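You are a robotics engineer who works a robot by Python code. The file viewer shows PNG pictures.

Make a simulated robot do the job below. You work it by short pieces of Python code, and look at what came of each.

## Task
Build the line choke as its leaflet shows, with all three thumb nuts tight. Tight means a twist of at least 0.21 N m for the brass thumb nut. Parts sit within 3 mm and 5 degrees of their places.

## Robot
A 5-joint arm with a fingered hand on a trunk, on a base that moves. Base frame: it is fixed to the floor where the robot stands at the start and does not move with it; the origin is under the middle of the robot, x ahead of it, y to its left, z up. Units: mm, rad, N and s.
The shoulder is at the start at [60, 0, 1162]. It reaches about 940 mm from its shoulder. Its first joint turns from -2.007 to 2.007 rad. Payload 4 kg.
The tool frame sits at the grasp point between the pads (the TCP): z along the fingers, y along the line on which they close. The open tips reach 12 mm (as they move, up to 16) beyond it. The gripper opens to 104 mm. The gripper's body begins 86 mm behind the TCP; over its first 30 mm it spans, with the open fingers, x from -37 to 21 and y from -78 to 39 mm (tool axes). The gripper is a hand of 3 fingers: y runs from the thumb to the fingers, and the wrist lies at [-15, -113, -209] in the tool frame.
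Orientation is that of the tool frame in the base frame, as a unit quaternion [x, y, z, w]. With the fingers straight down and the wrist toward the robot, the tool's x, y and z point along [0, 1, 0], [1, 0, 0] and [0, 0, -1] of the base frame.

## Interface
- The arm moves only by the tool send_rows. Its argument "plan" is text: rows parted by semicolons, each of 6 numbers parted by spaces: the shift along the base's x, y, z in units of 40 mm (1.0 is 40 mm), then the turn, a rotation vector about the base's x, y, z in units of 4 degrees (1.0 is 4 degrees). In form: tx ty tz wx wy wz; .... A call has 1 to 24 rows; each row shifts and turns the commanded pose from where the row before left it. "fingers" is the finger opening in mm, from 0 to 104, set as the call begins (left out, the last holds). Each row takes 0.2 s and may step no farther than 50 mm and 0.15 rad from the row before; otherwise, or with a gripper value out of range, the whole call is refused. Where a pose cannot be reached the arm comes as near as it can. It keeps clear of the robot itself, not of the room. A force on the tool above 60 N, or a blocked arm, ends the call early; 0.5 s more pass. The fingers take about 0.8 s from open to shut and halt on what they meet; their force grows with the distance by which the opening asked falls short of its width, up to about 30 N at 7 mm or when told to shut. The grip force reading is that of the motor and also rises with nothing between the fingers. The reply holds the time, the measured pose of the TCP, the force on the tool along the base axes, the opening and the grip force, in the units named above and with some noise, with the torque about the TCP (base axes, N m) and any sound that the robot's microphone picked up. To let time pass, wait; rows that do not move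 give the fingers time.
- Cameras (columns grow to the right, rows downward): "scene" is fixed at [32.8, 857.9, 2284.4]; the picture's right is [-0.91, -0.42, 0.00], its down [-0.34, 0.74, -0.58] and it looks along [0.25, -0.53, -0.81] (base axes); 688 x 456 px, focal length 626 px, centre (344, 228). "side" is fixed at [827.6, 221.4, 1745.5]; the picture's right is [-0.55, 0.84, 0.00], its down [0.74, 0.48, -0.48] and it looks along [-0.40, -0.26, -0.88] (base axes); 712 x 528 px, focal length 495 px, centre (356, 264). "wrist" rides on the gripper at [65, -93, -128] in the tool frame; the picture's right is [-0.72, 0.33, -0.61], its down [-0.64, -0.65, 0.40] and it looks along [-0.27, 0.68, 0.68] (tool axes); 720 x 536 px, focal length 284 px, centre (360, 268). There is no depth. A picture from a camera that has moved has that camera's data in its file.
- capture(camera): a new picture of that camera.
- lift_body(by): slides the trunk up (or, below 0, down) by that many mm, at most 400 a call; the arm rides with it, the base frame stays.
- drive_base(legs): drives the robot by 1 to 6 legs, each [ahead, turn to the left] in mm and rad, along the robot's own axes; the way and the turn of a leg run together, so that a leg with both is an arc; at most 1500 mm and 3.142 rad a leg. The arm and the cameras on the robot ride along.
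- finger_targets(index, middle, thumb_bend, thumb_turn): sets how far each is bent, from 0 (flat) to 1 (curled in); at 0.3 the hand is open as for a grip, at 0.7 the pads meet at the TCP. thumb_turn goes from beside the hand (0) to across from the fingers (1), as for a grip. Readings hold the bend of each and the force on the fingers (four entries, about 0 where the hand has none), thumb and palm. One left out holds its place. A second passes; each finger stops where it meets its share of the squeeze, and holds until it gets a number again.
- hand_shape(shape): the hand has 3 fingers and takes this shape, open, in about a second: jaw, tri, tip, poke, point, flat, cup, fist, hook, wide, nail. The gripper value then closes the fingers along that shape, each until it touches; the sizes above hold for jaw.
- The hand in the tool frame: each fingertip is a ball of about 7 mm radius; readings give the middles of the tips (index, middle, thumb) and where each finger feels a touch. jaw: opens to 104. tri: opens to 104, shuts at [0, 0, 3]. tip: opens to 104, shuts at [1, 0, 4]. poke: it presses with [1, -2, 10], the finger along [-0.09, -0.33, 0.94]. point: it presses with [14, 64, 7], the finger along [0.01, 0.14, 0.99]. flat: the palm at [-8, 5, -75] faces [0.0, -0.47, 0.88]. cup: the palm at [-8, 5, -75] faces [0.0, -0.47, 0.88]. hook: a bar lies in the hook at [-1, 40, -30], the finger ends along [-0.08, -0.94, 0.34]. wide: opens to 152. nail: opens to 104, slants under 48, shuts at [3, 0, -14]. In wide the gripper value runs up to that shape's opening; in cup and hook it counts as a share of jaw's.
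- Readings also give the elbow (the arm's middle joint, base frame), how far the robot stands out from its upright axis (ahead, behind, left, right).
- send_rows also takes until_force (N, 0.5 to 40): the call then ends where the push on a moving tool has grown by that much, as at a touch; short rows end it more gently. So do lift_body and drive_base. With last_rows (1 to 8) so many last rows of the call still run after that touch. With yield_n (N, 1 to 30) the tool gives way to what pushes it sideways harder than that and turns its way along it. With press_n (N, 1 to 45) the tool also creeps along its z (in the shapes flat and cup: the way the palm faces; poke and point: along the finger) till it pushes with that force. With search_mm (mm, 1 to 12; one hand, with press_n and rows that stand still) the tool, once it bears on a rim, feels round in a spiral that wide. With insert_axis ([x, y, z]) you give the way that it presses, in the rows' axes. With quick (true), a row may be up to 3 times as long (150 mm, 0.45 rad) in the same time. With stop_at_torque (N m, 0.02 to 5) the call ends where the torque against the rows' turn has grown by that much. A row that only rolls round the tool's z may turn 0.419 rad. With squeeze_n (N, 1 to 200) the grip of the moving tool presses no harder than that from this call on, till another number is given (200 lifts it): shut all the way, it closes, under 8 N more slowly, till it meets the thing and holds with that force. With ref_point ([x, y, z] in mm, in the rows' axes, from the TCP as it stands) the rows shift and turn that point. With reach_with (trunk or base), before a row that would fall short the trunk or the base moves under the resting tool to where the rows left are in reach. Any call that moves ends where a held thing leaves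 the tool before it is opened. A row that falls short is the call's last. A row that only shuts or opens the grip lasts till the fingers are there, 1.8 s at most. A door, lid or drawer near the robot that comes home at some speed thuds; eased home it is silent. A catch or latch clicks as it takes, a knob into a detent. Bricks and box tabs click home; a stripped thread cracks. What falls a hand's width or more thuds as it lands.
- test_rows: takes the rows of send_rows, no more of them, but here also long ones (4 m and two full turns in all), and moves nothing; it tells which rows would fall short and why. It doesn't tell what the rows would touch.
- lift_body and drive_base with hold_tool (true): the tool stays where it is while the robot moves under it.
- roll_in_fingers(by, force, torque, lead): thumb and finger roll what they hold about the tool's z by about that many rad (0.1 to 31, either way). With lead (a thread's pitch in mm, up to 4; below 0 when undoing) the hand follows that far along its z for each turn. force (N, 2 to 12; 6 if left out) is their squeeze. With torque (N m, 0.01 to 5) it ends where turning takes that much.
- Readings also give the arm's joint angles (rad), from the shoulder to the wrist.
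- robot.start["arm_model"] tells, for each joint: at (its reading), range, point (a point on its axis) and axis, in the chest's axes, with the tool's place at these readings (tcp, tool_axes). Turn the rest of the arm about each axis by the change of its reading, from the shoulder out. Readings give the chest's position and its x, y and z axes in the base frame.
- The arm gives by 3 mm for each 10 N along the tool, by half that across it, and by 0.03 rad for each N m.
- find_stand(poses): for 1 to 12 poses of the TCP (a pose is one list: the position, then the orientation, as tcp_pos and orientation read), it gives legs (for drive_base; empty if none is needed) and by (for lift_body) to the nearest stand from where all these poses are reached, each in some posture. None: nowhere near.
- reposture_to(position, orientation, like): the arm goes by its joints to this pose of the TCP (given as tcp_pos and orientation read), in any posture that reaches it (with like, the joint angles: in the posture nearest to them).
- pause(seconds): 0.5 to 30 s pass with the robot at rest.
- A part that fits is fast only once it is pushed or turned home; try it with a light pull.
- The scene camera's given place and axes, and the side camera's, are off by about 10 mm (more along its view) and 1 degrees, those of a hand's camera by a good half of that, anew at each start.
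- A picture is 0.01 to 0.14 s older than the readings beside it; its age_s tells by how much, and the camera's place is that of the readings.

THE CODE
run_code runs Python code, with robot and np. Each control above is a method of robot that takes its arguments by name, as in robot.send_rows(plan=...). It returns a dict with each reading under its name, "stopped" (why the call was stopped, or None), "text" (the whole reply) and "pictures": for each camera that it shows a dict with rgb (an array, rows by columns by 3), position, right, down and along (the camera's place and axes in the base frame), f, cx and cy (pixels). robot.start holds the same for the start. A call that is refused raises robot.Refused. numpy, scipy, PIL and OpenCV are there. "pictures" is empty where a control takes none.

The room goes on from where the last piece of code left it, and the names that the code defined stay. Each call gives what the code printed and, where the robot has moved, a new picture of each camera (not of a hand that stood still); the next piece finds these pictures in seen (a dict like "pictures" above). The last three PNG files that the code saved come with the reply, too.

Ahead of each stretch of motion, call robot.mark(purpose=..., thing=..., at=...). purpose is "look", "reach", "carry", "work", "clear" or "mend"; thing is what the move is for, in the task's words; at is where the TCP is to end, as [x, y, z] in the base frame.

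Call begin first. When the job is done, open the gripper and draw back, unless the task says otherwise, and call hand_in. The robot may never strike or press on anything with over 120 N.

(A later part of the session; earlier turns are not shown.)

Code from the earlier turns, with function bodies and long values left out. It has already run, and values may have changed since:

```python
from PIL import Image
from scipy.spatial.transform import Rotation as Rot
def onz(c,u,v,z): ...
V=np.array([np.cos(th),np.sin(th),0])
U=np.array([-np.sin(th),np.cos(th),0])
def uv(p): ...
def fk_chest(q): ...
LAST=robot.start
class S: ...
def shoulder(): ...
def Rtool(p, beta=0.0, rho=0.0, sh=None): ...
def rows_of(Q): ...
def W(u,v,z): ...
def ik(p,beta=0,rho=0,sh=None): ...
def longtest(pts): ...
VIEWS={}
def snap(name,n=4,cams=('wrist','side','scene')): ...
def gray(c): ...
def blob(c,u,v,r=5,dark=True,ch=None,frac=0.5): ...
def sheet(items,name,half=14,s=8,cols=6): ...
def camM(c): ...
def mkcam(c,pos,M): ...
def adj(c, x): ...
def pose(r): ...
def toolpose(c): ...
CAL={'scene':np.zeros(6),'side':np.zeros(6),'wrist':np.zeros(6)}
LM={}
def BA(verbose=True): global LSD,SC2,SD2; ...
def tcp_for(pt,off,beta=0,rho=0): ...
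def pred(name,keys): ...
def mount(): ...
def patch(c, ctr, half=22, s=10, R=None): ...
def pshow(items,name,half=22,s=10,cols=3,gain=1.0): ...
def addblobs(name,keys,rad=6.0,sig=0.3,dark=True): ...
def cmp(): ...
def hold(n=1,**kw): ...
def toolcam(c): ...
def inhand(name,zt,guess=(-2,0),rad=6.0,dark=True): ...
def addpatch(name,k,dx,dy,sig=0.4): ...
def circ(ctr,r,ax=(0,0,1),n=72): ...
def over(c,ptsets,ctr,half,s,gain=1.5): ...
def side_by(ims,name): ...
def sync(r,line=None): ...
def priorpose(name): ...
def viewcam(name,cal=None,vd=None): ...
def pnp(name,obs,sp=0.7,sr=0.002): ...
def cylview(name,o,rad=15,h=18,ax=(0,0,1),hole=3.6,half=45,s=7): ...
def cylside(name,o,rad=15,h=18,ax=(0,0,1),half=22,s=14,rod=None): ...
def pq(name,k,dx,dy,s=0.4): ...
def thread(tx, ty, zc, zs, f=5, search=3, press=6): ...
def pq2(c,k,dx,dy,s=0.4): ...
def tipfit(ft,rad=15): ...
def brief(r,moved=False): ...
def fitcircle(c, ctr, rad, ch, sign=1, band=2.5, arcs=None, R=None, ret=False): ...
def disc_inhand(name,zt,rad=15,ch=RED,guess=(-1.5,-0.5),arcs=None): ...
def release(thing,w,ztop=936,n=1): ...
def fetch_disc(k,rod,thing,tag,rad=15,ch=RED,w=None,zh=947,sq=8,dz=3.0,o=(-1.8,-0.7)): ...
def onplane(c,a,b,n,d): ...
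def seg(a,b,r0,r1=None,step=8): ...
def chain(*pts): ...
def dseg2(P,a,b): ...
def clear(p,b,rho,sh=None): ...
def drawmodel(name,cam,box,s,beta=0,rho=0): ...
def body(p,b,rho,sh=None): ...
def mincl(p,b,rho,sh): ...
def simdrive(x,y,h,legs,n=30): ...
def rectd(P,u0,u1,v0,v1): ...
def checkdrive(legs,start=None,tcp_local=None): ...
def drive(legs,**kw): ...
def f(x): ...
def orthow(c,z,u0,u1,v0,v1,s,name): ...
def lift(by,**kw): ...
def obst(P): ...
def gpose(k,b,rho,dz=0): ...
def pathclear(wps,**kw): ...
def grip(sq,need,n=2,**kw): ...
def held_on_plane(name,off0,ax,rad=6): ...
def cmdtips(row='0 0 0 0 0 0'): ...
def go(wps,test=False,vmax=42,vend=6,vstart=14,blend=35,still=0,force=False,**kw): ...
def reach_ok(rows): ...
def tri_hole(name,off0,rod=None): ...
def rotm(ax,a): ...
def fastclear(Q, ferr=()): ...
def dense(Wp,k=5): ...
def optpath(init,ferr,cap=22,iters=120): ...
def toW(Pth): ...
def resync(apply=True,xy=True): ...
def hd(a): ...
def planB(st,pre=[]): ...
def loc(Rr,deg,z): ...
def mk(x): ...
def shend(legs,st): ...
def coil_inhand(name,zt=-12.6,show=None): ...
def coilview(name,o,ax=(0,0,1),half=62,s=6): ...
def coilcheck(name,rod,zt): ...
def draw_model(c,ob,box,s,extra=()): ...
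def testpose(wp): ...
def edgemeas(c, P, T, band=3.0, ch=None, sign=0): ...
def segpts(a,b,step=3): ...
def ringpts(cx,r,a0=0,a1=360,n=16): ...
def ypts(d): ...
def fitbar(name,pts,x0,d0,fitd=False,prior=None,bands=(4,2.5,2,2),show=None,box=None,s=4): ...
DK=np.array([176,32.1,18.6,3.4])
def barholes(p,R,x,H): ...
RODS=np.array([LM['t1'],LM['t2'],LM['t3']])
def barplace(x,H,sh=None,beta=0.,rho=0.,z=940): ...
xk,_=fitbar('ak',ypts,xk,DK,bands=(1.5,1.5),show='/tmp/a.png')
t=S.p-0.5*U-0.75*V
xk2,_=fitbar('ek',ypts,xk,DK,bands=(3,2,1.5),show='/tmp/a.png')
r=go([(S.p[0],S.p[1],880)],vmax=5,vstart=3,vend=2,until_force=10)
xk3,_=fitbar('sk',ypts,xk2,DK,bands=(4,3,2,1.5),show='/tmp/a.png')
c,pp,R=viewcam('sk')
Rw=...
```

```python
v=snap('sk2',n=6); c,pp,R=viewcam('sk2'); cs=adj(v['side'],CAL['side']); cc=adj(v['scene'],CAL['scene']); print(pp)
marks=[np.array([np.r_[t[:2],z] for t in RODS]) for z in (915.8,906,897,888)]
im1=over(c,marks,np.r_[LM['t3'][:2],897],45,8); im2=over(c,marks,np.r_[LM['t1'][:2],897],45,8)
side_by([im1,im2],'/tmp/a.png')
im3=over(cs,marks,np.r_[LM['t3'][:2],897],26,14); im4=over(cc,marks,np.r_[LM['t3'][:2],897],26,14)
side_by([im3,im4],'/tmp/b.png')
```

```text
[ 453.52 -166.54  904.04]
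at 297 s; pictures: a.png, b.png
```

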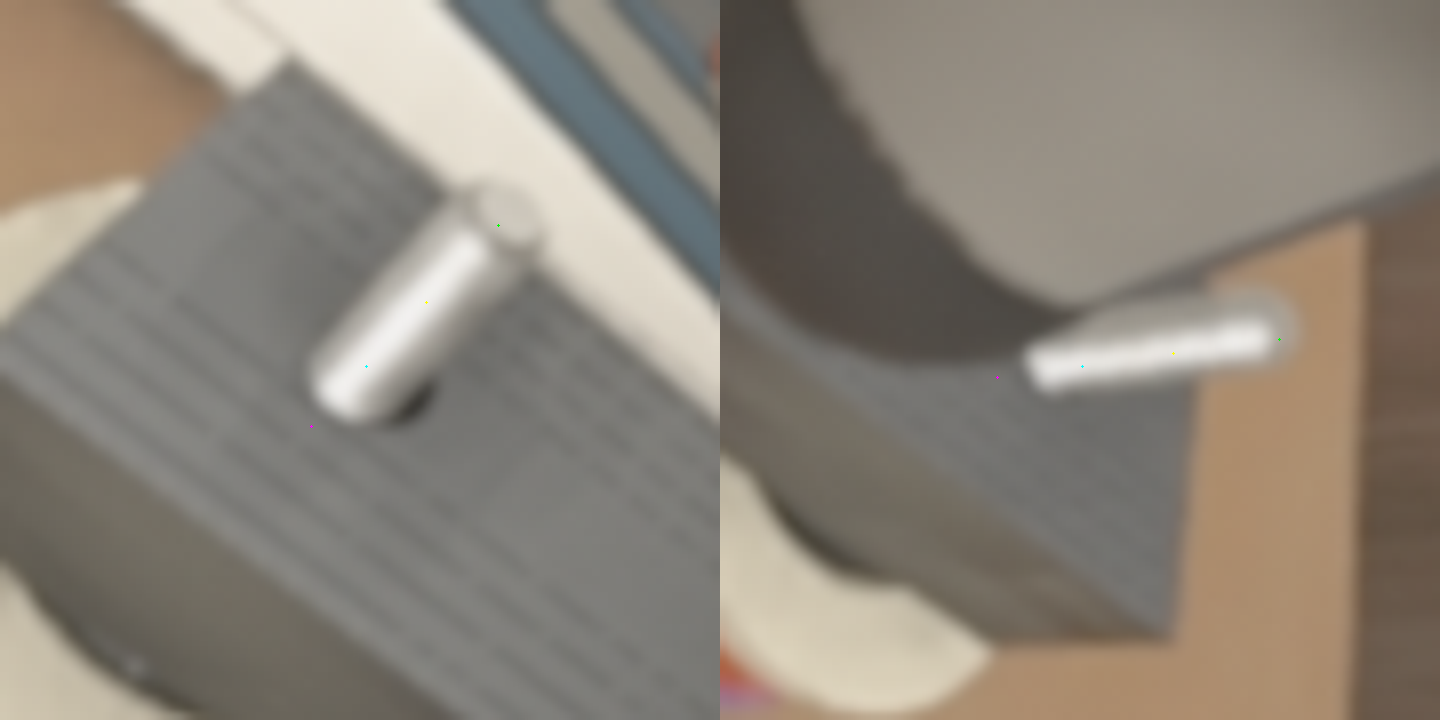

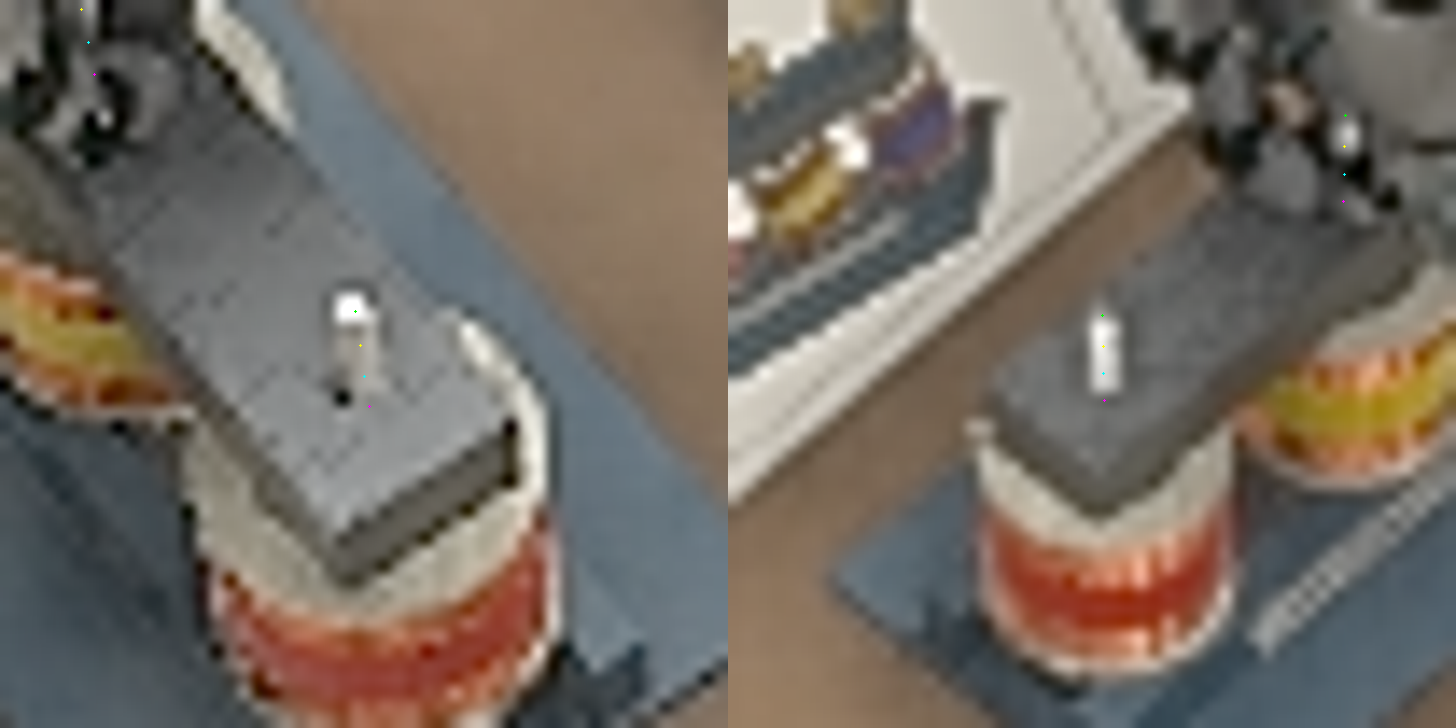

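```python
ca=viewcam('ak')[0]; cl=viewcam('lk')[0]; ch_=adj(VIEWS['hk']['side'],CAL['side'])
its=[]
for z in (870,875):
    for cam,k,lab in ((ca,'t3','ak t3'),(ca,'t2','ak t2'),(ca,'t1','ak t1'),(cl,'t3','lk t3')):
        its.append((cam,np.r_[LM[k][:2],z],[3,15,26.5],lab+' z%d'%z))
pshow(its,'/tmp/a.png',half=31,s=6,cols=4,gain=1.25)
```

```text
at 297 s; pictures: a.png
```

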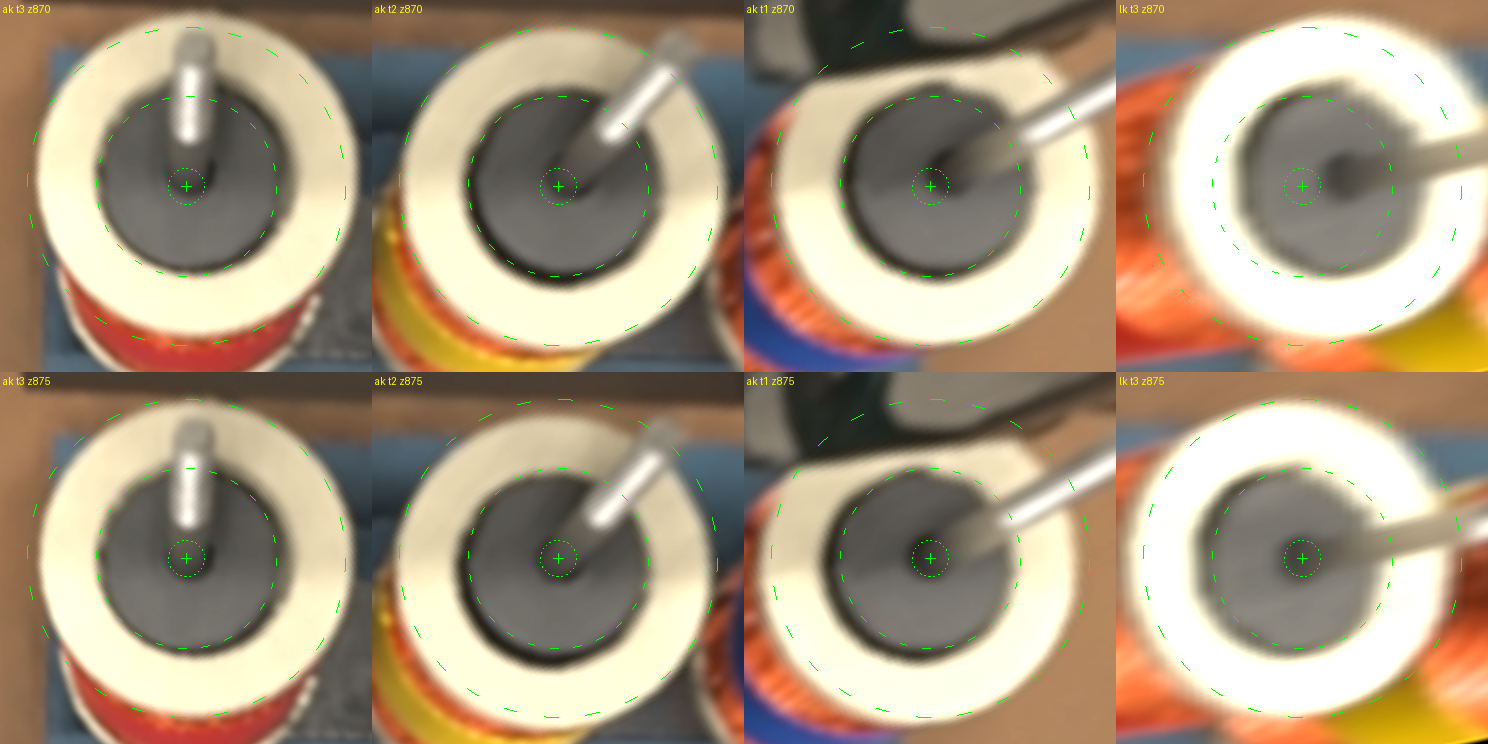

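```python
print({k:uv(p).round(1).tolist() for k,p in LM.items()})
print(list(VIEWS))
cb=viewcam('b0')[0]; cg=viewcam('hy')[0]
cpy=viewcam('pb')[0]
t=LM['t3']
zs=(826.3,848,851,874.5)
im1=over(cb,[circ(np.r_[t[:2],z],15,n=48) for z in zs],np.r_[t[:2],855],45,8,gain=1.8)
t=LM['t2']
im2=over(cpy,[circ(np.r_[t[:2],z],15,n=48) for z in zs],np.r_[t[:2],855],60,6,gain=1.8)
side_by([im1,im2],'/tmp/a.png')
```

```text
{'L1': [213.1, 569.8, 805.9], 'L4': [214.0, 757.6, 806.9], 'Lbr': [-206.1, 568.7, 805.0], 'Ltl': [213.3, 721.5, 1064.9], 'Ltr': [-206.2, 718.9, 1064.6], 'b1': [172.3, 500.5, 807.3], 'b2': [169.9, 430.6, 807.3], 'b3': [167.5, 360.4, 807.3], 'bc1': [80.9, 431.4, 806.4], 'bc2': [76.2, 538.6, 802.3], 'bc3': [-118.8, 426.4, 805.1], 'cp': [365.8, 392.8, 844.8], 'cr': [276.5, 769.3, 844.8], 'cy': [370.3, 707.8, 844.8], 'fA': [-193.7, 476.6, 820.8], 'fB': [-176.0, 414.1, 820.8], 'fC': [-161.8, 332.2, 820.8], 'k1': [55.8, 370.5, 807.3], 'k2': [55.7, 268.6, 811.0], 'k3': [-103.6, 268.8, 808.8], 'k4': [-103.7, 371.3, 806.3], 'n1': [90.3, 348.6, 814.1], 'n2': [286.0, 426.0, 814.1], 'n3': [387.2, 784.2, 814.1], 'r1': [-74.2, 293.7, 821.4], 'r2': [-24.9, 293.4, 821.4], 'r3': [26.4, 293.0, 821.4], 's1': [-89.9, 481.5, 826.5], 's2': [-19.8, 483.2, 826.5], 's3': [50.3, 485.0, 826.5], 't1': [-89.8, 481.5, 915.9], 't2': [-19.7, 483.2, 915.9], 't3': [50.4, 485.0, 915.9], 'w1': [-73.8, 345.8, 821.6], 'w2': [-23.9, 345.6, 821.6], 'w3': [26.7, 346.3, 821.6], 'y1': [236.8, 317.0, 819.3], 'y2': [306.6, 316.1, 819.3], 'y3': [376.9, 314.9, 819.3], 'fB2': [-231.6, 333.0, 820.8], 'c1': [-89.4, 480.3, 844.1], 'c2': [-19.5, 481.9, 844.1], 'd1': [-99.3, 291.7, 811.0], 'fD': [-195.5, 804.3, 820.8], 'fE': [-43.9, 803.7, 820.7], 'fF': [125.4, 807.1, 820.8]}
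['h1', 'h2', 'h3', 'g1', 'p1', 'p2', 'p3', 'h4', 'p4', 'h5', 'g3', 'p5', 'h6', 'g4', 'g5', 'p6', 'h7', 'p7', 'h8', 'p8', 'm1', 'm2', 'm3', 'm4', 'm5', 'm6', 'm7', 'p9', 'q1', 'y0', 'c0', 'c1', 'hD', 'gD', 'pD', 'e0', 'hE', 'gE', 'gE2', 'pE', 'hF', 'gF', 'gF2', 'pF', 'q2', 'c2', 'b0', 'gb', 'pb', 'hy', 'gy', 'py', 'hr', 'gr', 'pr', 'hk', 'gk', 'lk', 'dk', 'ak', 'ek', 'sk', 'sk2']
at 297 s; pictures: a.png
```

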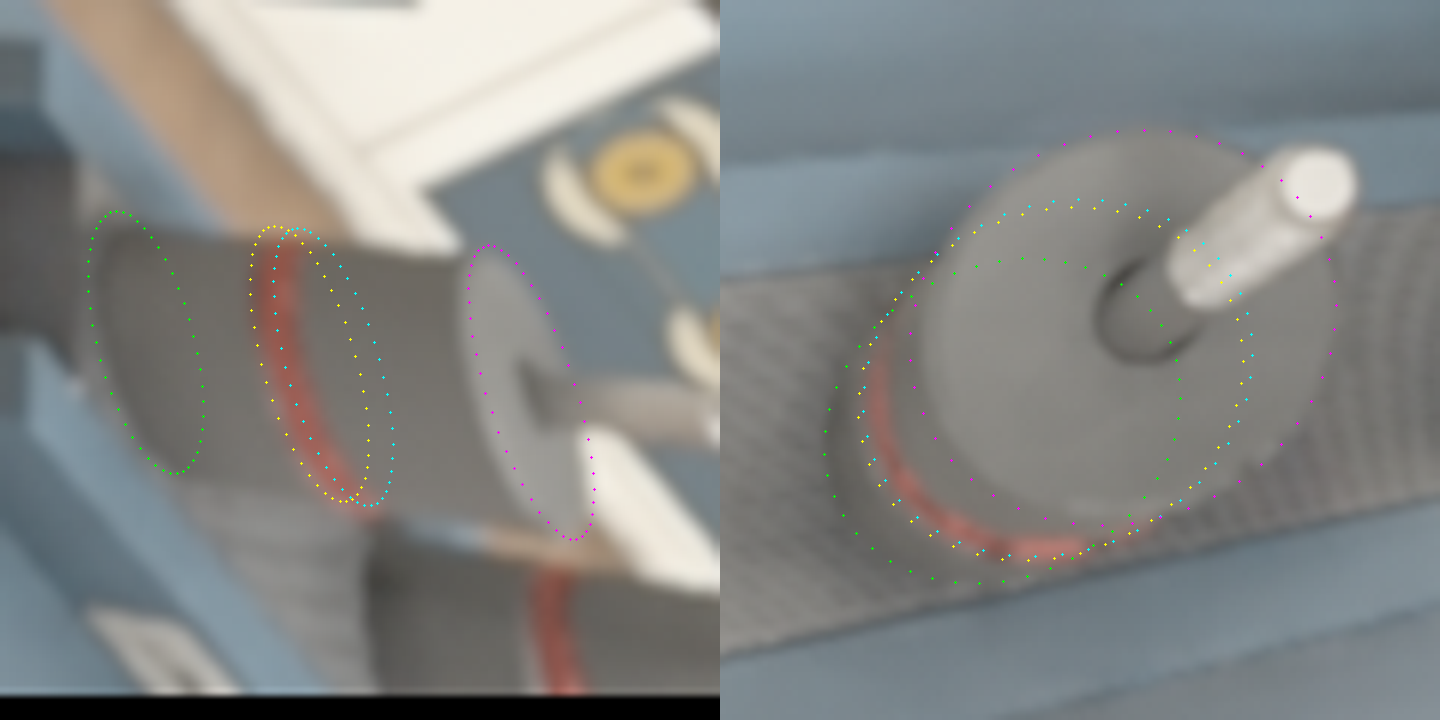

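```python
for n in ['m1','m2','m3','m4','m5','m6','m7','p9']:
    r_=VIEWS[n]['r']; print(n,r_['shape'],r_['width'],r_['tcp_pos'],r_['fingertips'],r_.get('touch'),r_['finger forces'])
ims=[]
for n in ['m5','m6','m7','p9']:
    tc=toolcam(VIEWS[n]['wrist']); ims.append(over(tc,[[[2,0,-7.5]]],[2,0,-14],60,3.3,gain=1.8))
side_by(ims,'/tmp/a.png')
cg=viewcam('gk')[0]; cl=viewcam('pr')[0]
e1=(LM['b1']-LM['b3'])/140.1; e2=np.cross([0,0,1],e1)
def barbox(z): 
    cs_=[LM['b2']+a*93*e1+b*13*e2 for a,b in ((1,1),(1,-1),(-1,-1),(-1,1),(1,1))]
    return np.vstack([segpts(np.r_[cs_[i][:2],z],np.r_[cs_[i+1][:2],z],3)[0] for i in range(4)])
ck=viewcam('sk2')[0]; ce=viewcam('ek')[0]
side_by([over(cg,[barbox(807.3),barbox(801.3)],LM['b3']-10*e1,30,12,gain=1.8),over(ce,[barbox(807.3),barbox(801.3)],LM['b1']+5*e1,45,8,gain=1.8)],'/tmp/b.png')
```

```text
m1 jaw 4.2 [258.8, -160.2, 843.6] [[5.5, 5.8, 4.2], [-11.0, 10.9, 3.9], [-0.6, -11.6, 2.5]] None [0.1, 0.1, 0.0, 0.0, 0.0, 0.0]
m2 jaw 45.0 [252.8, -182.6, 846.4] [[6.2, 29.7, 4.0], [-10.5, 30.0, 4.3], [-0.1, -31.3, 3.9]] None [0.0, 0.0, 0.0, 0.0, 0.1, 0.1]
m3 nail 41.7 [252.7, -182.5, 846.4] [[1.2, 27.9, -13.0], [-9.2, -3.5, -47.4], [0.8, -29.5, -15.4]] None [0.1, 0.1, 0.1, 0.0, 0.1, 0.0]
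m4 nail 41.8 [246.1, -187.3, 804.4] [[1.2, 27.9, -13.0], [-9.2, -3.5, -47.4], [0.8, -29.5, -15.4]] None [0.0, 0.0, 0.1, 0.1, 0.1, 0.0]
m5 nail 41.5 [244.8, -185.5, 804.2] [[1.2, 27.9, -13.0], [-9.2, -3.5, -47.4], [0.8, -29.5, -15.4]] [None, None, [-2.0, -26.4, -7.5]] [0.0, 0.1, 0.1, 0.0, 2.4, 0.0]
m6 nail 24.1 [245.1, -185.8, 804.6] [[2.1, 16.5, -14.5], [-8.4, -2.4, -55.5], [2.2, -21.3, -14.6]] [[5.4, 13.2, -8.2], None, [3.1, -16.4, -8.8]] [4.6, 0.0, 0.1, 0.0, 5.2, 0.0]
m7 nail 23.2 [245.5, -187.5, 834.1] [[2.1, 16.5, -14.5], [-8.1, -2.4, -53.8], [2.2, -21.3, -14.6]] [[4.1, 12.7, -7.0], None, [2.9, -16.5, -7.7]] [2.9, 0.1, 0.0, 0.0, 2.9, 0.0]
p9 nail 22.9 [426.3, -241.0, 935.5] [[2.1, 16.5, -14.5], [-8.1, -2.4, -53.8], [2.2, -21.3, -14.6]] [[2.5, 12.8, -7.0], None, [2.7, -15.8, -7.9]] [2.5, 0.1, 0.0, 0.0, 2.5, 0.0]
at 297 s; pictures: a.png, b.png
```

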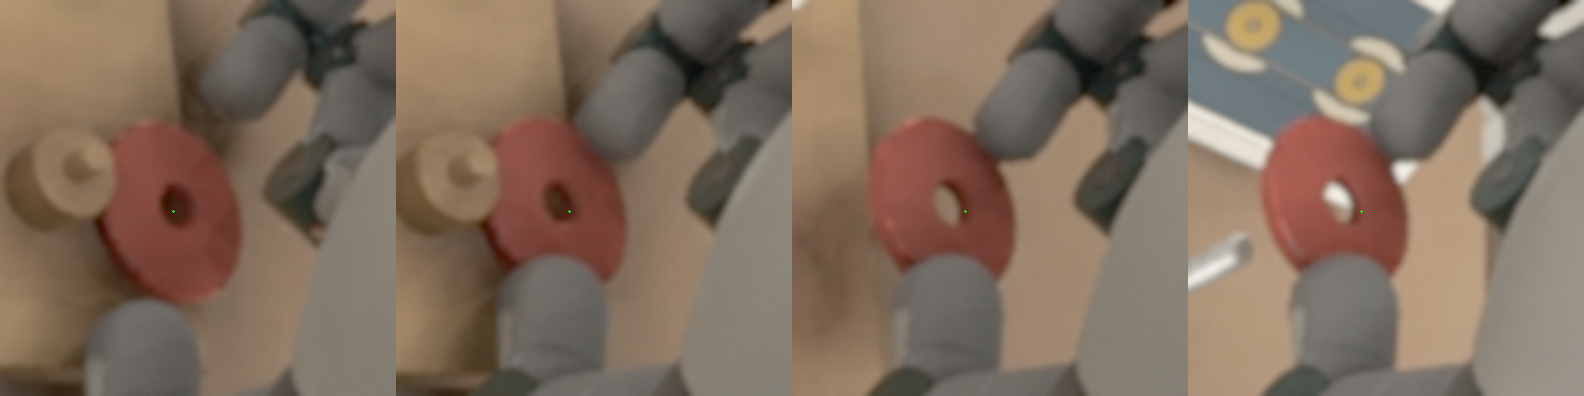

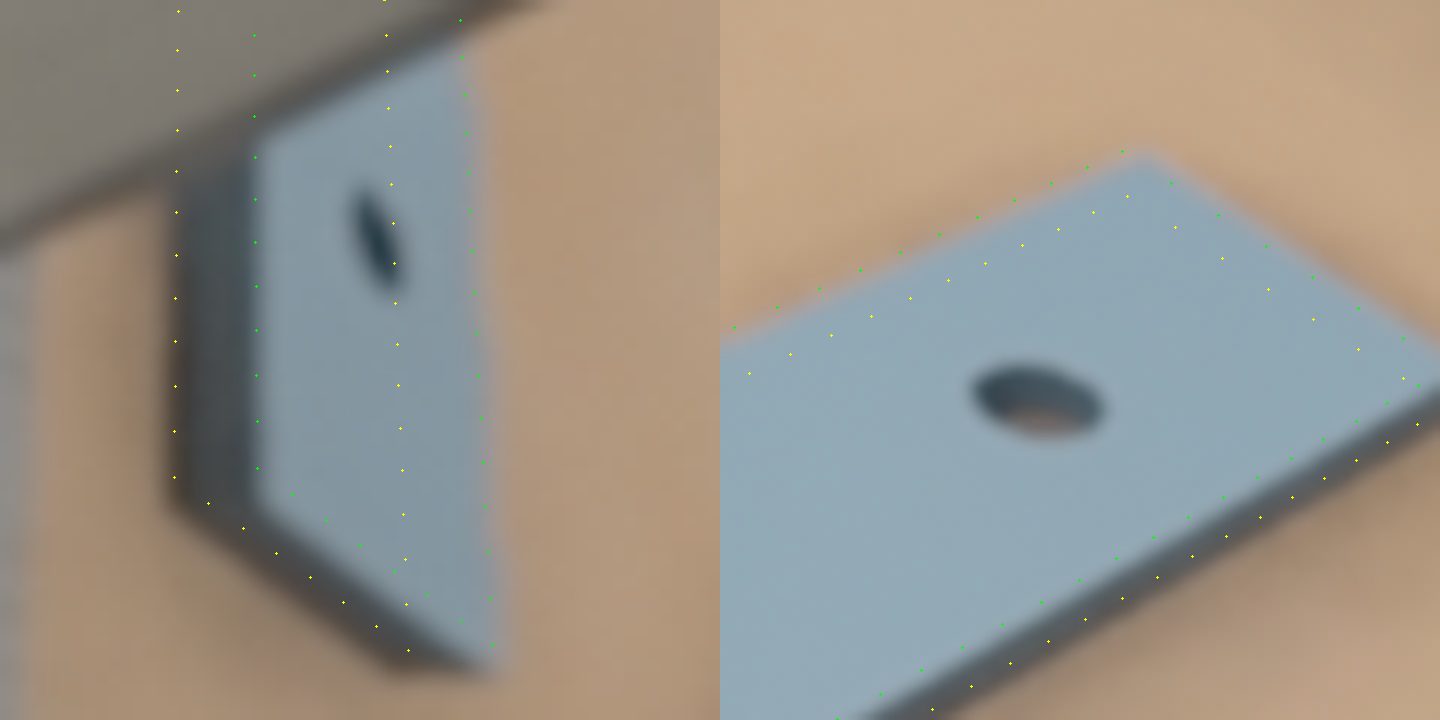

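```python
last=None
for n,v in VIEWS.items():
    if 'r' not in v: continue
    x,y,h=v['r']['robot x, y, heading']; cur=(round(uv([x,y,0])[0],-1),round(uv([x,y,0])[1],-1),round(71.9-np.degrees(h)))
    if cur!=last: print(n,cur,v['r']['chest position'][2],v['r']['stands out'])
    last=cur
print('green table legs',[uv(onz(SD2,*q,0)).round() for q in [(76,174),(268,73),(224,32)]],[uv(onz(SC2,*q,0)).round() for q in [(500,113),(545,71)]])
print('door foot',[uv(onz(SC2,*q,0)).round() for q in [(420,166),(478,116)]])
print('table leg',[uv(onz(SC2,*q,0)).round() for q in [(427,327)]])
```

```text
h1 (np.float64(0.0), np.float64(-0.0), 72) 1358.9 [400.0, 286.0, 326.0, 357.0]
c0 (np.float64(-690.0), np.float64(390.0), 58) 1359.9 [408.0, 286.0, 326.0, 326.0]
c1 (np.float64(-590.0), np.float64(540.0), 59) 1281.8 [409.0, 286.0, 326.0, 326.0]
c2 (np.float64(-120.0), np.float64(-70.0), -10) 1282.3 [373.0, 286.0, 326.0, 326.0]
b0 (np.float64(250.0), np.float64(10.0), 35) 1282.3 [374.0, 286.0, 326.0, 326.0]
dk (np.float64(-10.0), np.float64(-170.0), 35) 1281.3 [348.0, 286.0, 326.0, 443.0]
green table legs [array([-1438.,   802.,     0.]), array([-1447.,  -245.,     0.]), array([-1870.,  -240.,     0.])] [array([-1433.,   774.,     0.]), array([-1864.,   777.,     0.])]
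door foot [array([-877.,  854.,    0.]), array([-1340.,   845.,     0.])]
table leg [array([-226.,  298.,    0.])]
at 297 s; pictures: none, as the robot has not moved
```

```python
robot.mark(purpose='clear',thing='yoke bar',at=[S.p[0],S.p[1],948])
r=go([(S.p[0],S.p[1],925),(S.p[0],S.p[1],948,0,0)],vstart=5,vmax=16,vend=8,blend=5,fingers=44)
v=snap('rk')
st=LAST['robot x, y, heading']
h0=71.9-np.degrees(st[2]); turn=np.radians(h0+90); rad=(uv([st[0],st[1],0])[0]+580)/(1+np.sin(np.radians(h0)))
legs=[(-rad*turn,turn),(-370,0)]; print(legs)
tl=Rot.from_rotvec([0,0,-S.head]).apply(S.p-np.r_[st[:2],0])[:2]
P=checkdrive(legs,tcp_local=tl); print(shend(legs,st))
d=resync(apply=False)
```

```text
t 298.4 tcp [453.5, -169.7, 935.8] cmd [ 453.  -167.8  935.8] F [-0.2, -0.3, 0.1] T [0.0, 0.01, 0.0] w 43.7 g 0.1 [0.1, 0.1, 0.1, 0.0, 0.0, 0.1]
[(np.float64(-784.3919656992707), np.float64(2.18268805897882)), (-370, 0)]
end [-580.12  491.71    0.  ] head 161.89999999999998 legR 41.12481244234266 legL 368.01847426803624 wall 61.29339514004539
 column-table 194.12481244234255
 tcp-leaflet 101.89104414100473 tcp-wall 371.8910441410047 tcp-rods 10.891044141004727 end [-40.85 119.51   0.  ]
[-580.12  431.71]
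cmd offset [-0.07 -0.46 -0.02]
at 298 s; pictures: scene, wrist, side
```

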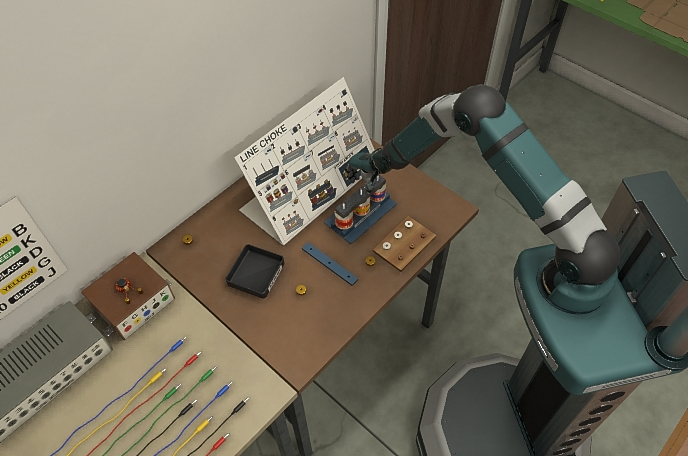

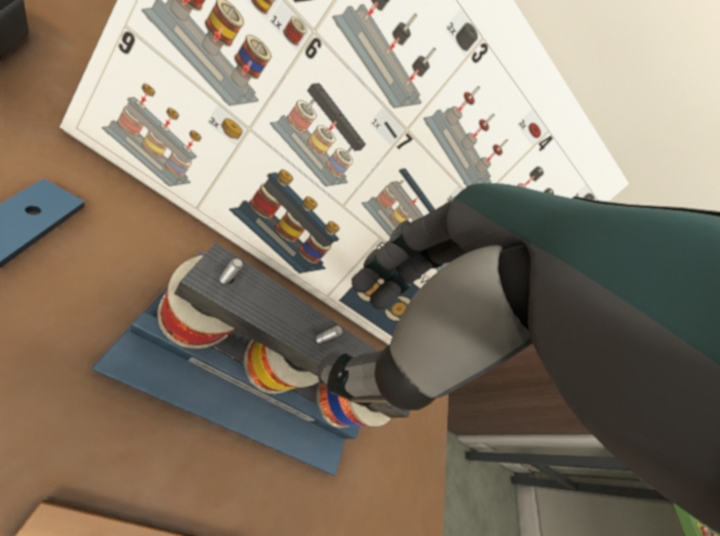

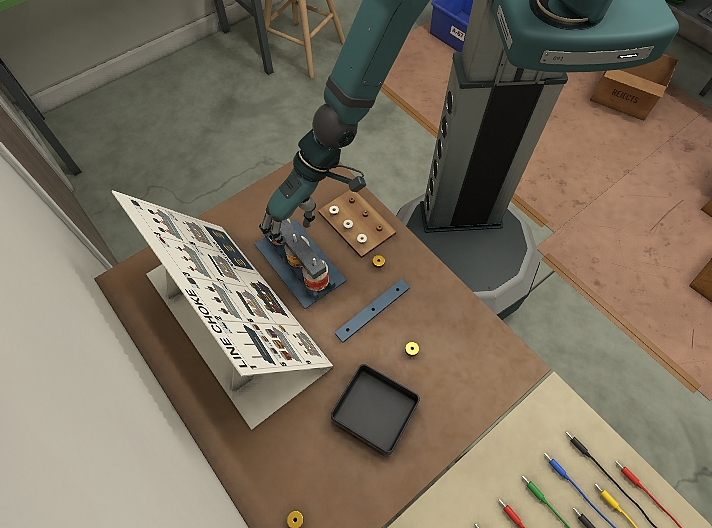

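```python
c,pp,R=viewcam('rk'); cs=adj(VIEWS['rk']['side'],CAL['side']); cc=adj(VIEWS['rk']['scene'],CAL['scene'])
its=[(cs,LM[k],[3],k+' side') for k in ('t3','t2','t1')]+[(c,LM[k],[3],k+' wrist') for k in ('t3','t2')]+[(c,LM['b1'],[3.75],'b1')]
pshow(its,'/tmp/a.png',half=14,s=12)
ctr=np.r_[LM['t2'][:2],806]
pshow([(SD2,ctr,[],'start'),(cs,ctr,[],'now')],'/tmp/b.png',half=125,s=3)
x0=np.r_[R.T@(np.r_[LM['t2'][:2],893.5]-pp),np.degrees(Rot.from_matrix(R.T@Rw).as_rotvec())]
def ypts3(d):
    L,Wd,H,rh=d; l,w=L/2,Wd/2
    E=[segpts((l-3,w,0),(76,w,0)),segpts((55,w,0),(10,w,0)),segpts((l,-w+3,0),(l,w-3,0)),segpts((l-3,-w,0),(-10,-w,0)),segpts((l-3,-w,H),(-20,-w,H)),segpts((l,-w,2),(l,-w,H-2))]
    return np.vstack([e[0] for e in E]),np.vstack([e[1] for e in E])
xs,_=fitbar('rk',ypts3,x0,DK,prior=[.5,.5,5,.3,.3,.3],bands=(2.5,2,1.5),show='/tmp/c.png')
print([uv(h).round(1) for h in barholes(pp,R,xs,0)[0]])
```

```text
pose [-1.33  0.55 40.27  0.57  0.07 -4.89] dims [176.   32.1  18.6   3.4] sd [0.08 0.17 0.39 0.18 0.25 0.12] med 0.17779317337751782
[array([-91.4, 481.4, 895.9]), array([-21.4, 483.5, 895.9]), array([ 48.5, 485.6, 895.9])]
at 298 s; pictures: a.png, b.png, c.png
```

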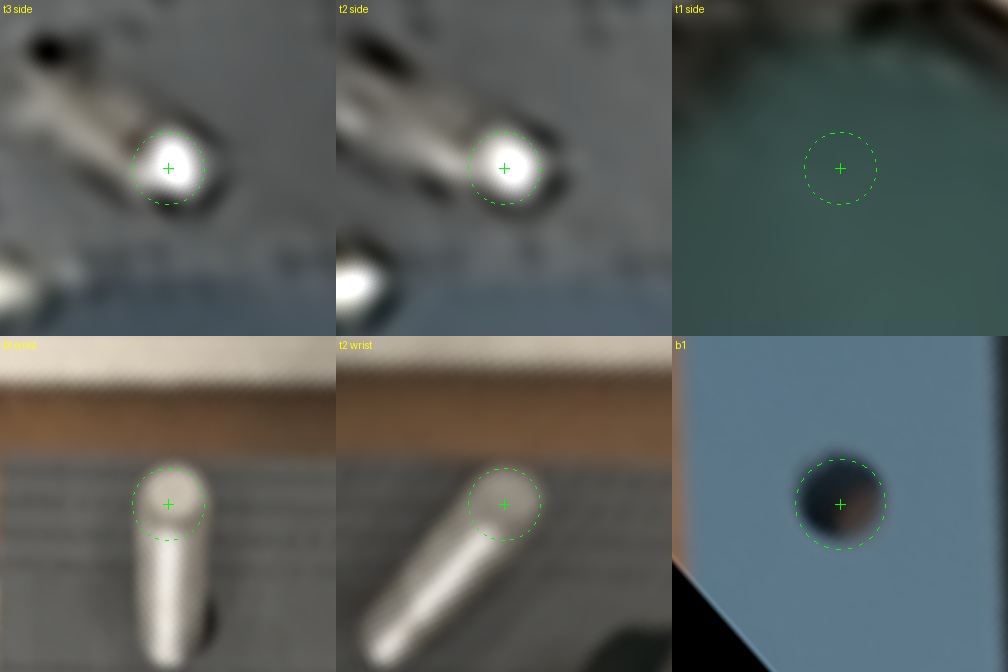

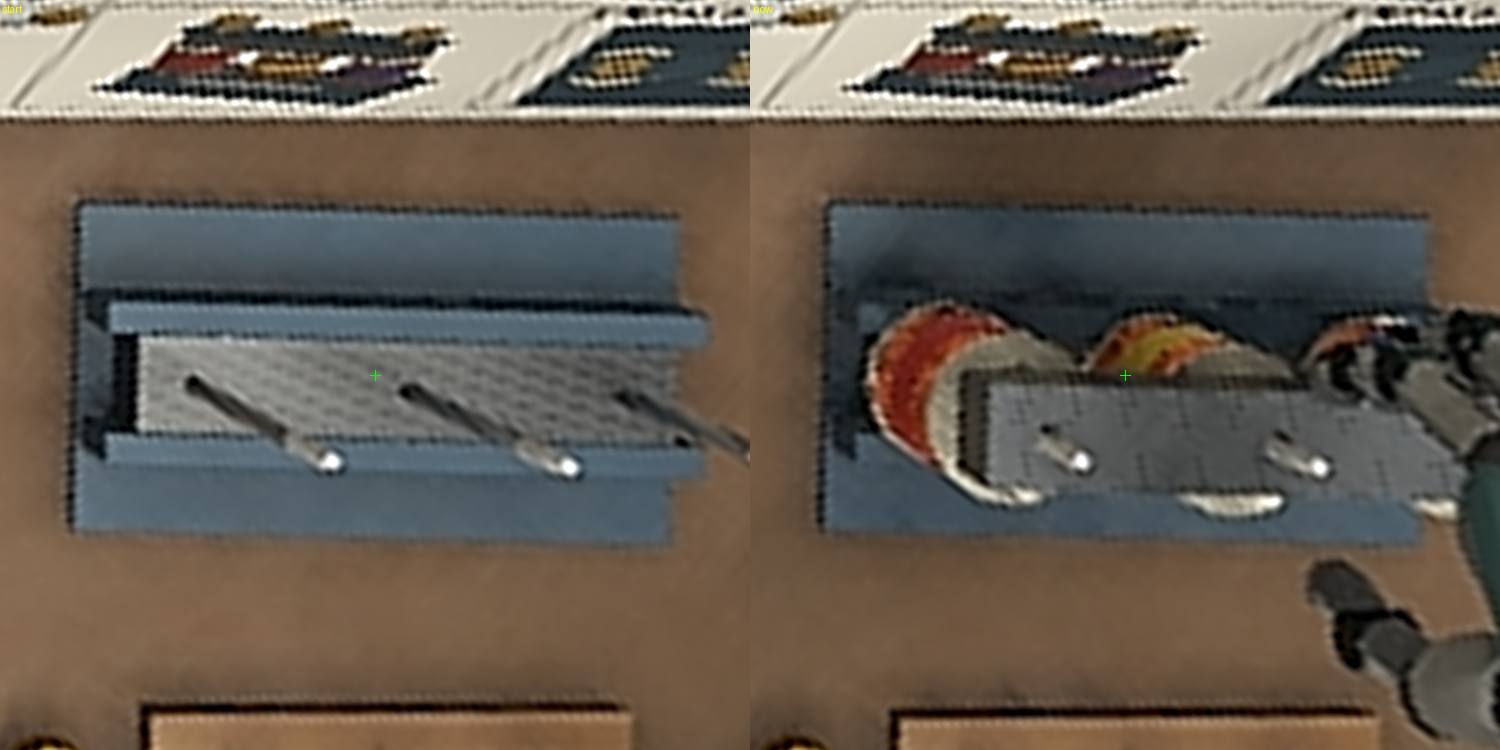

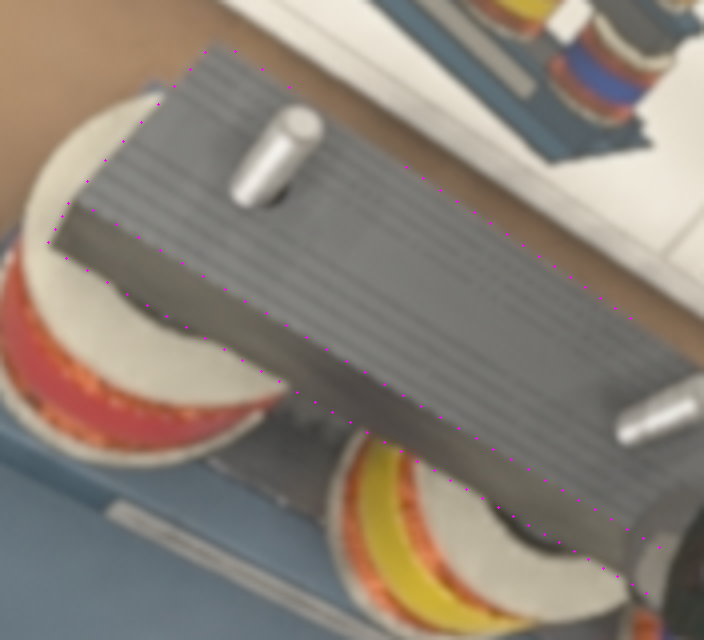

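```python
pb=LM['b2']
robot.mark(purpose='reach',thing='clamp bar',at=[pb[0],pb[1],812])
r=go([(S.p[0],S.p[1],955)],vstart=10,vend=10)
r=drive([legs[0]])
st=LAST['robot x, y, heading']; print(uv([st[0],st[1],0]),71.9-np.degrees(st[2]))
```

```text
t 300.1 tcp [454.9, -169.0, 954.6] cmd [ 453.  -167.8  955. ] F [0.3, -0.1, -0.2] T [0.0, -0.02, -0.01] w 43.7 g 0.0 [0.0, 0.1, 0.1, 0.0, 0.0, 0.0]
base [-72.2, -584.8, 2.807] [-578.29  113.06] chest [ -71.1 -586.1 1282.1] 160.81675695725306
t 306.1 tcp [-242.4, 48.5, 953.9] cmd [-241.8   47.6  955.8] F [-0.2, -0.5, 0.2] T [0.02, 0.01, 0.01] w 43.7 g 0.0 [0.0, 0.0, 0.1, 0.0, 0.0, 0.1]
   > cut short: leg 1
[-578.29  113.06    0.  ] -88.92925309322206
at 306 s; pictures: scene, wrist, side
```

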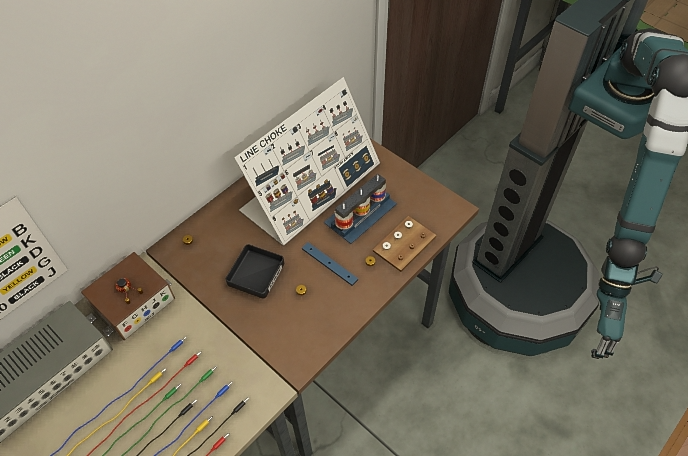

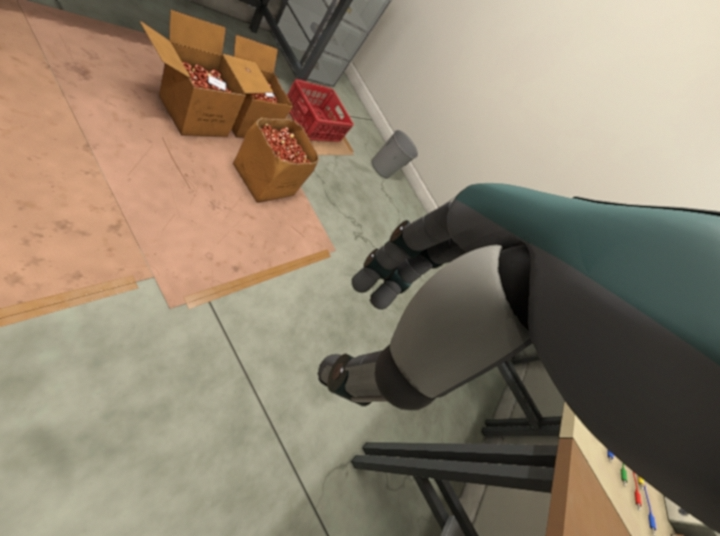

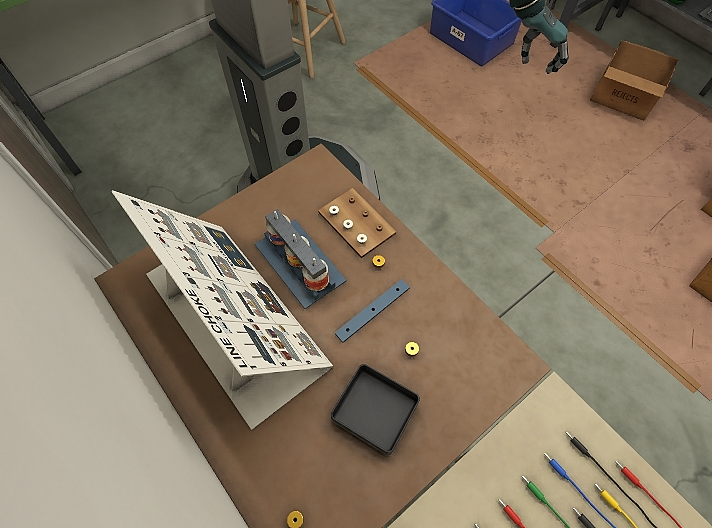

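```python
v=snap('free1',n=8,cams=('side','scene'))
legs=[(-378,0.04)]
tl=Rot.from_rotvec([0,0,-S.head]).apply(S.p-np.r_[st[:2],0])[:2]
P=checkdrive(legs,tcp_local=tl); print(shend(legs,st))
r=drive(legs)
d=resync(apply=False); print(uv(shoulder()),uv(S.p))
p=tcp_for(LM['b2'],[-1.2,-0.5,0]); R=Rtool(p); print(uv(p),R.T@e1,np.degrees(np.arctan2((R.T@e1)[1],(R.T@e1)[0])),ik((p[0],p[1],811))['D'])
```

```text
end [-577.8   491.03    0.  ] head 163.1210842737451 legR 38.79655753503266 legL 721.7965575350327 wall 61.969156556401856
 column-table 187.1355363288032
 tcp-leaflet 457.3997066846078 tcp-wall 727.3997066846078 tcp-rods 366.3997066846078 end [-44.17 111.6    0.  ]
[-579.08  431.04]
base [77.6, -641.6, 2.827] [-585.74  273.09] chest [  80.1 -637.3 1282.4] 161.98902713348937
t 311.9 tcp [-103.6, -5.5, 954.5] cmd [-103.5   -7.2  956.1] F [-0.4, -0.1, -0.7] T [0.0, -0.01, -0.01] w 43.7 g 0.0 [0.0, 0.0, 0.0, 0.0, 0.1, 0.1]
   > stops so far: 1
   > stopped in leg 1: the robot was blocked (the scanner: something stands in the base's way); the commanded pose is now the measured one
cmd offset [ 0.08  1.89 -1.43]
[-580.97  214.13 1282.4 ] [-39.   -96.15 956.1 ]
Traceback (most recent call last):
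  File "code129", line 8, in <module>
    p=tcp_for(LM['b2'],[-1.2,-0.5,0]); R=Rtool(p); print(uv(p),R.T@e1,np.degrees(np.arctan2((R.T@e1)[1],(R.T@e1)[0])),ik((p[0],p[1],811))['D'])
                                                                                                                      ~~~~~~~~~~~~~~~~~~~^^^^^
TypeError: 'NoneType' object is not subscriptable
at 312 s; pictures: scene, wrist, side
```

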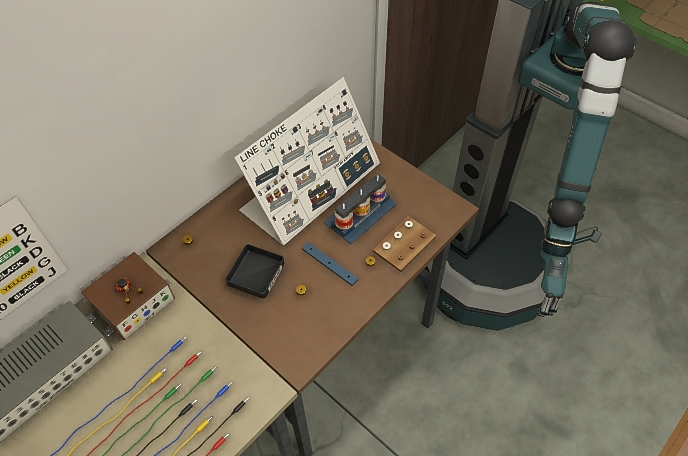

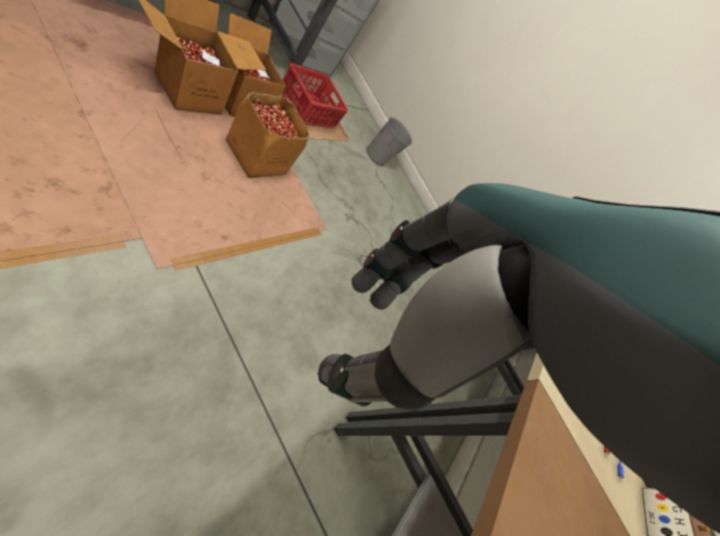

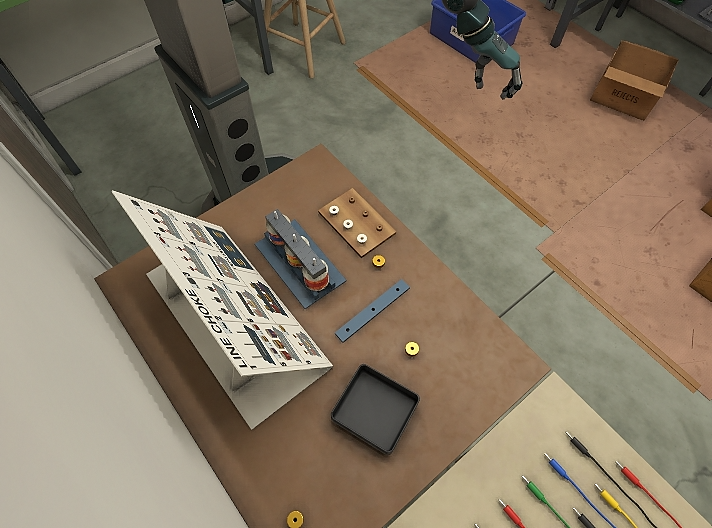

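```python
print(r['text'])
v=snap('blk',n=8,cams=('side','scene'))
cc=adj(VIEWS['blk']['scene'],CAL['scene']); c0=adj(VIEWS['free1']['scene'],CAL['scene'])
def foot(st,z,r=286):
    a=np.linspace(0,2*np.pi,90); return np.c_[st[0]+r*np.cos(a),st[1]+r*np.sin(a),z+0*a]
st=LAST['robot x, y, heading']; st0=VIEWS['free1']['r']['robot x, y, heading']
leg=np.array([W(u_,v_,z) for u_,v_ in ((-253,272),(-205,272)) for z in range(0,780,20)])
box=(400,190,620,380)
side_by([draw_model(c0,{},box,3.6,[foot(st0,60),foot(st0,60,326),leg]),draw_model(cc,{},box,3.6,[foot(st,60),foot(st,60,326),leg])],'/tmp/a.png')
dif=np.abs(VIEWS['blk']['side']['rgb']-VIEWS['free1']['side']['rgb']).max(2)
Image.fromarray(np.clip(dif*5,0,255).astype(np.uint8)).save('/tmp/b.png')
```

```text
time_s: 311.9
tcp_pos: [-103.6, -5.5, 954.5]
orientation: [-0.094, 0.996, 0.002, 0.002]
ft_force: [-0.4, -0.1, -0.7]
ft_torque: [0.0, -0.01, -0.01]
width: 43.7
gripper_force: 0.0
shape: jaw
bend: [0.53, 0.53, 0.52, 1.0]
finger forces: [0.0, 0.0, 0.0, 0.0, 0.1, 0.1]
fingertips: [[6.0, 29.0, 3.7], [-10.9, 28.6, 4.1], [0.6, -30.0, 3.2]]
joint angles: [1.075, 0.951, 0.0, 1.651, 0.0, -0.108, -0.007]
elbow: [-27.4, -324.5, 1449.4]
trunk travel left (down, up): [-795.0, 195.0]
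robot x, y, heading: [77.6, -641.6, 2.827]
stands out: [411.0, 286.0, 326.0, 609.0]
chest position: [80.1, -637.3, 1282.4]
chest axes: [[-0.951, 0.3092, 0.0], [-0.3092, -0.951, 0.0001], [0.0, 0.0001, 1.0]]
stops so far: 1
stopped in leg 1: the robot was blocked (the scanner: something stands in the base's way); the commanded pose is now the measured one
at 312 s; pictures: a.png, b.png
```

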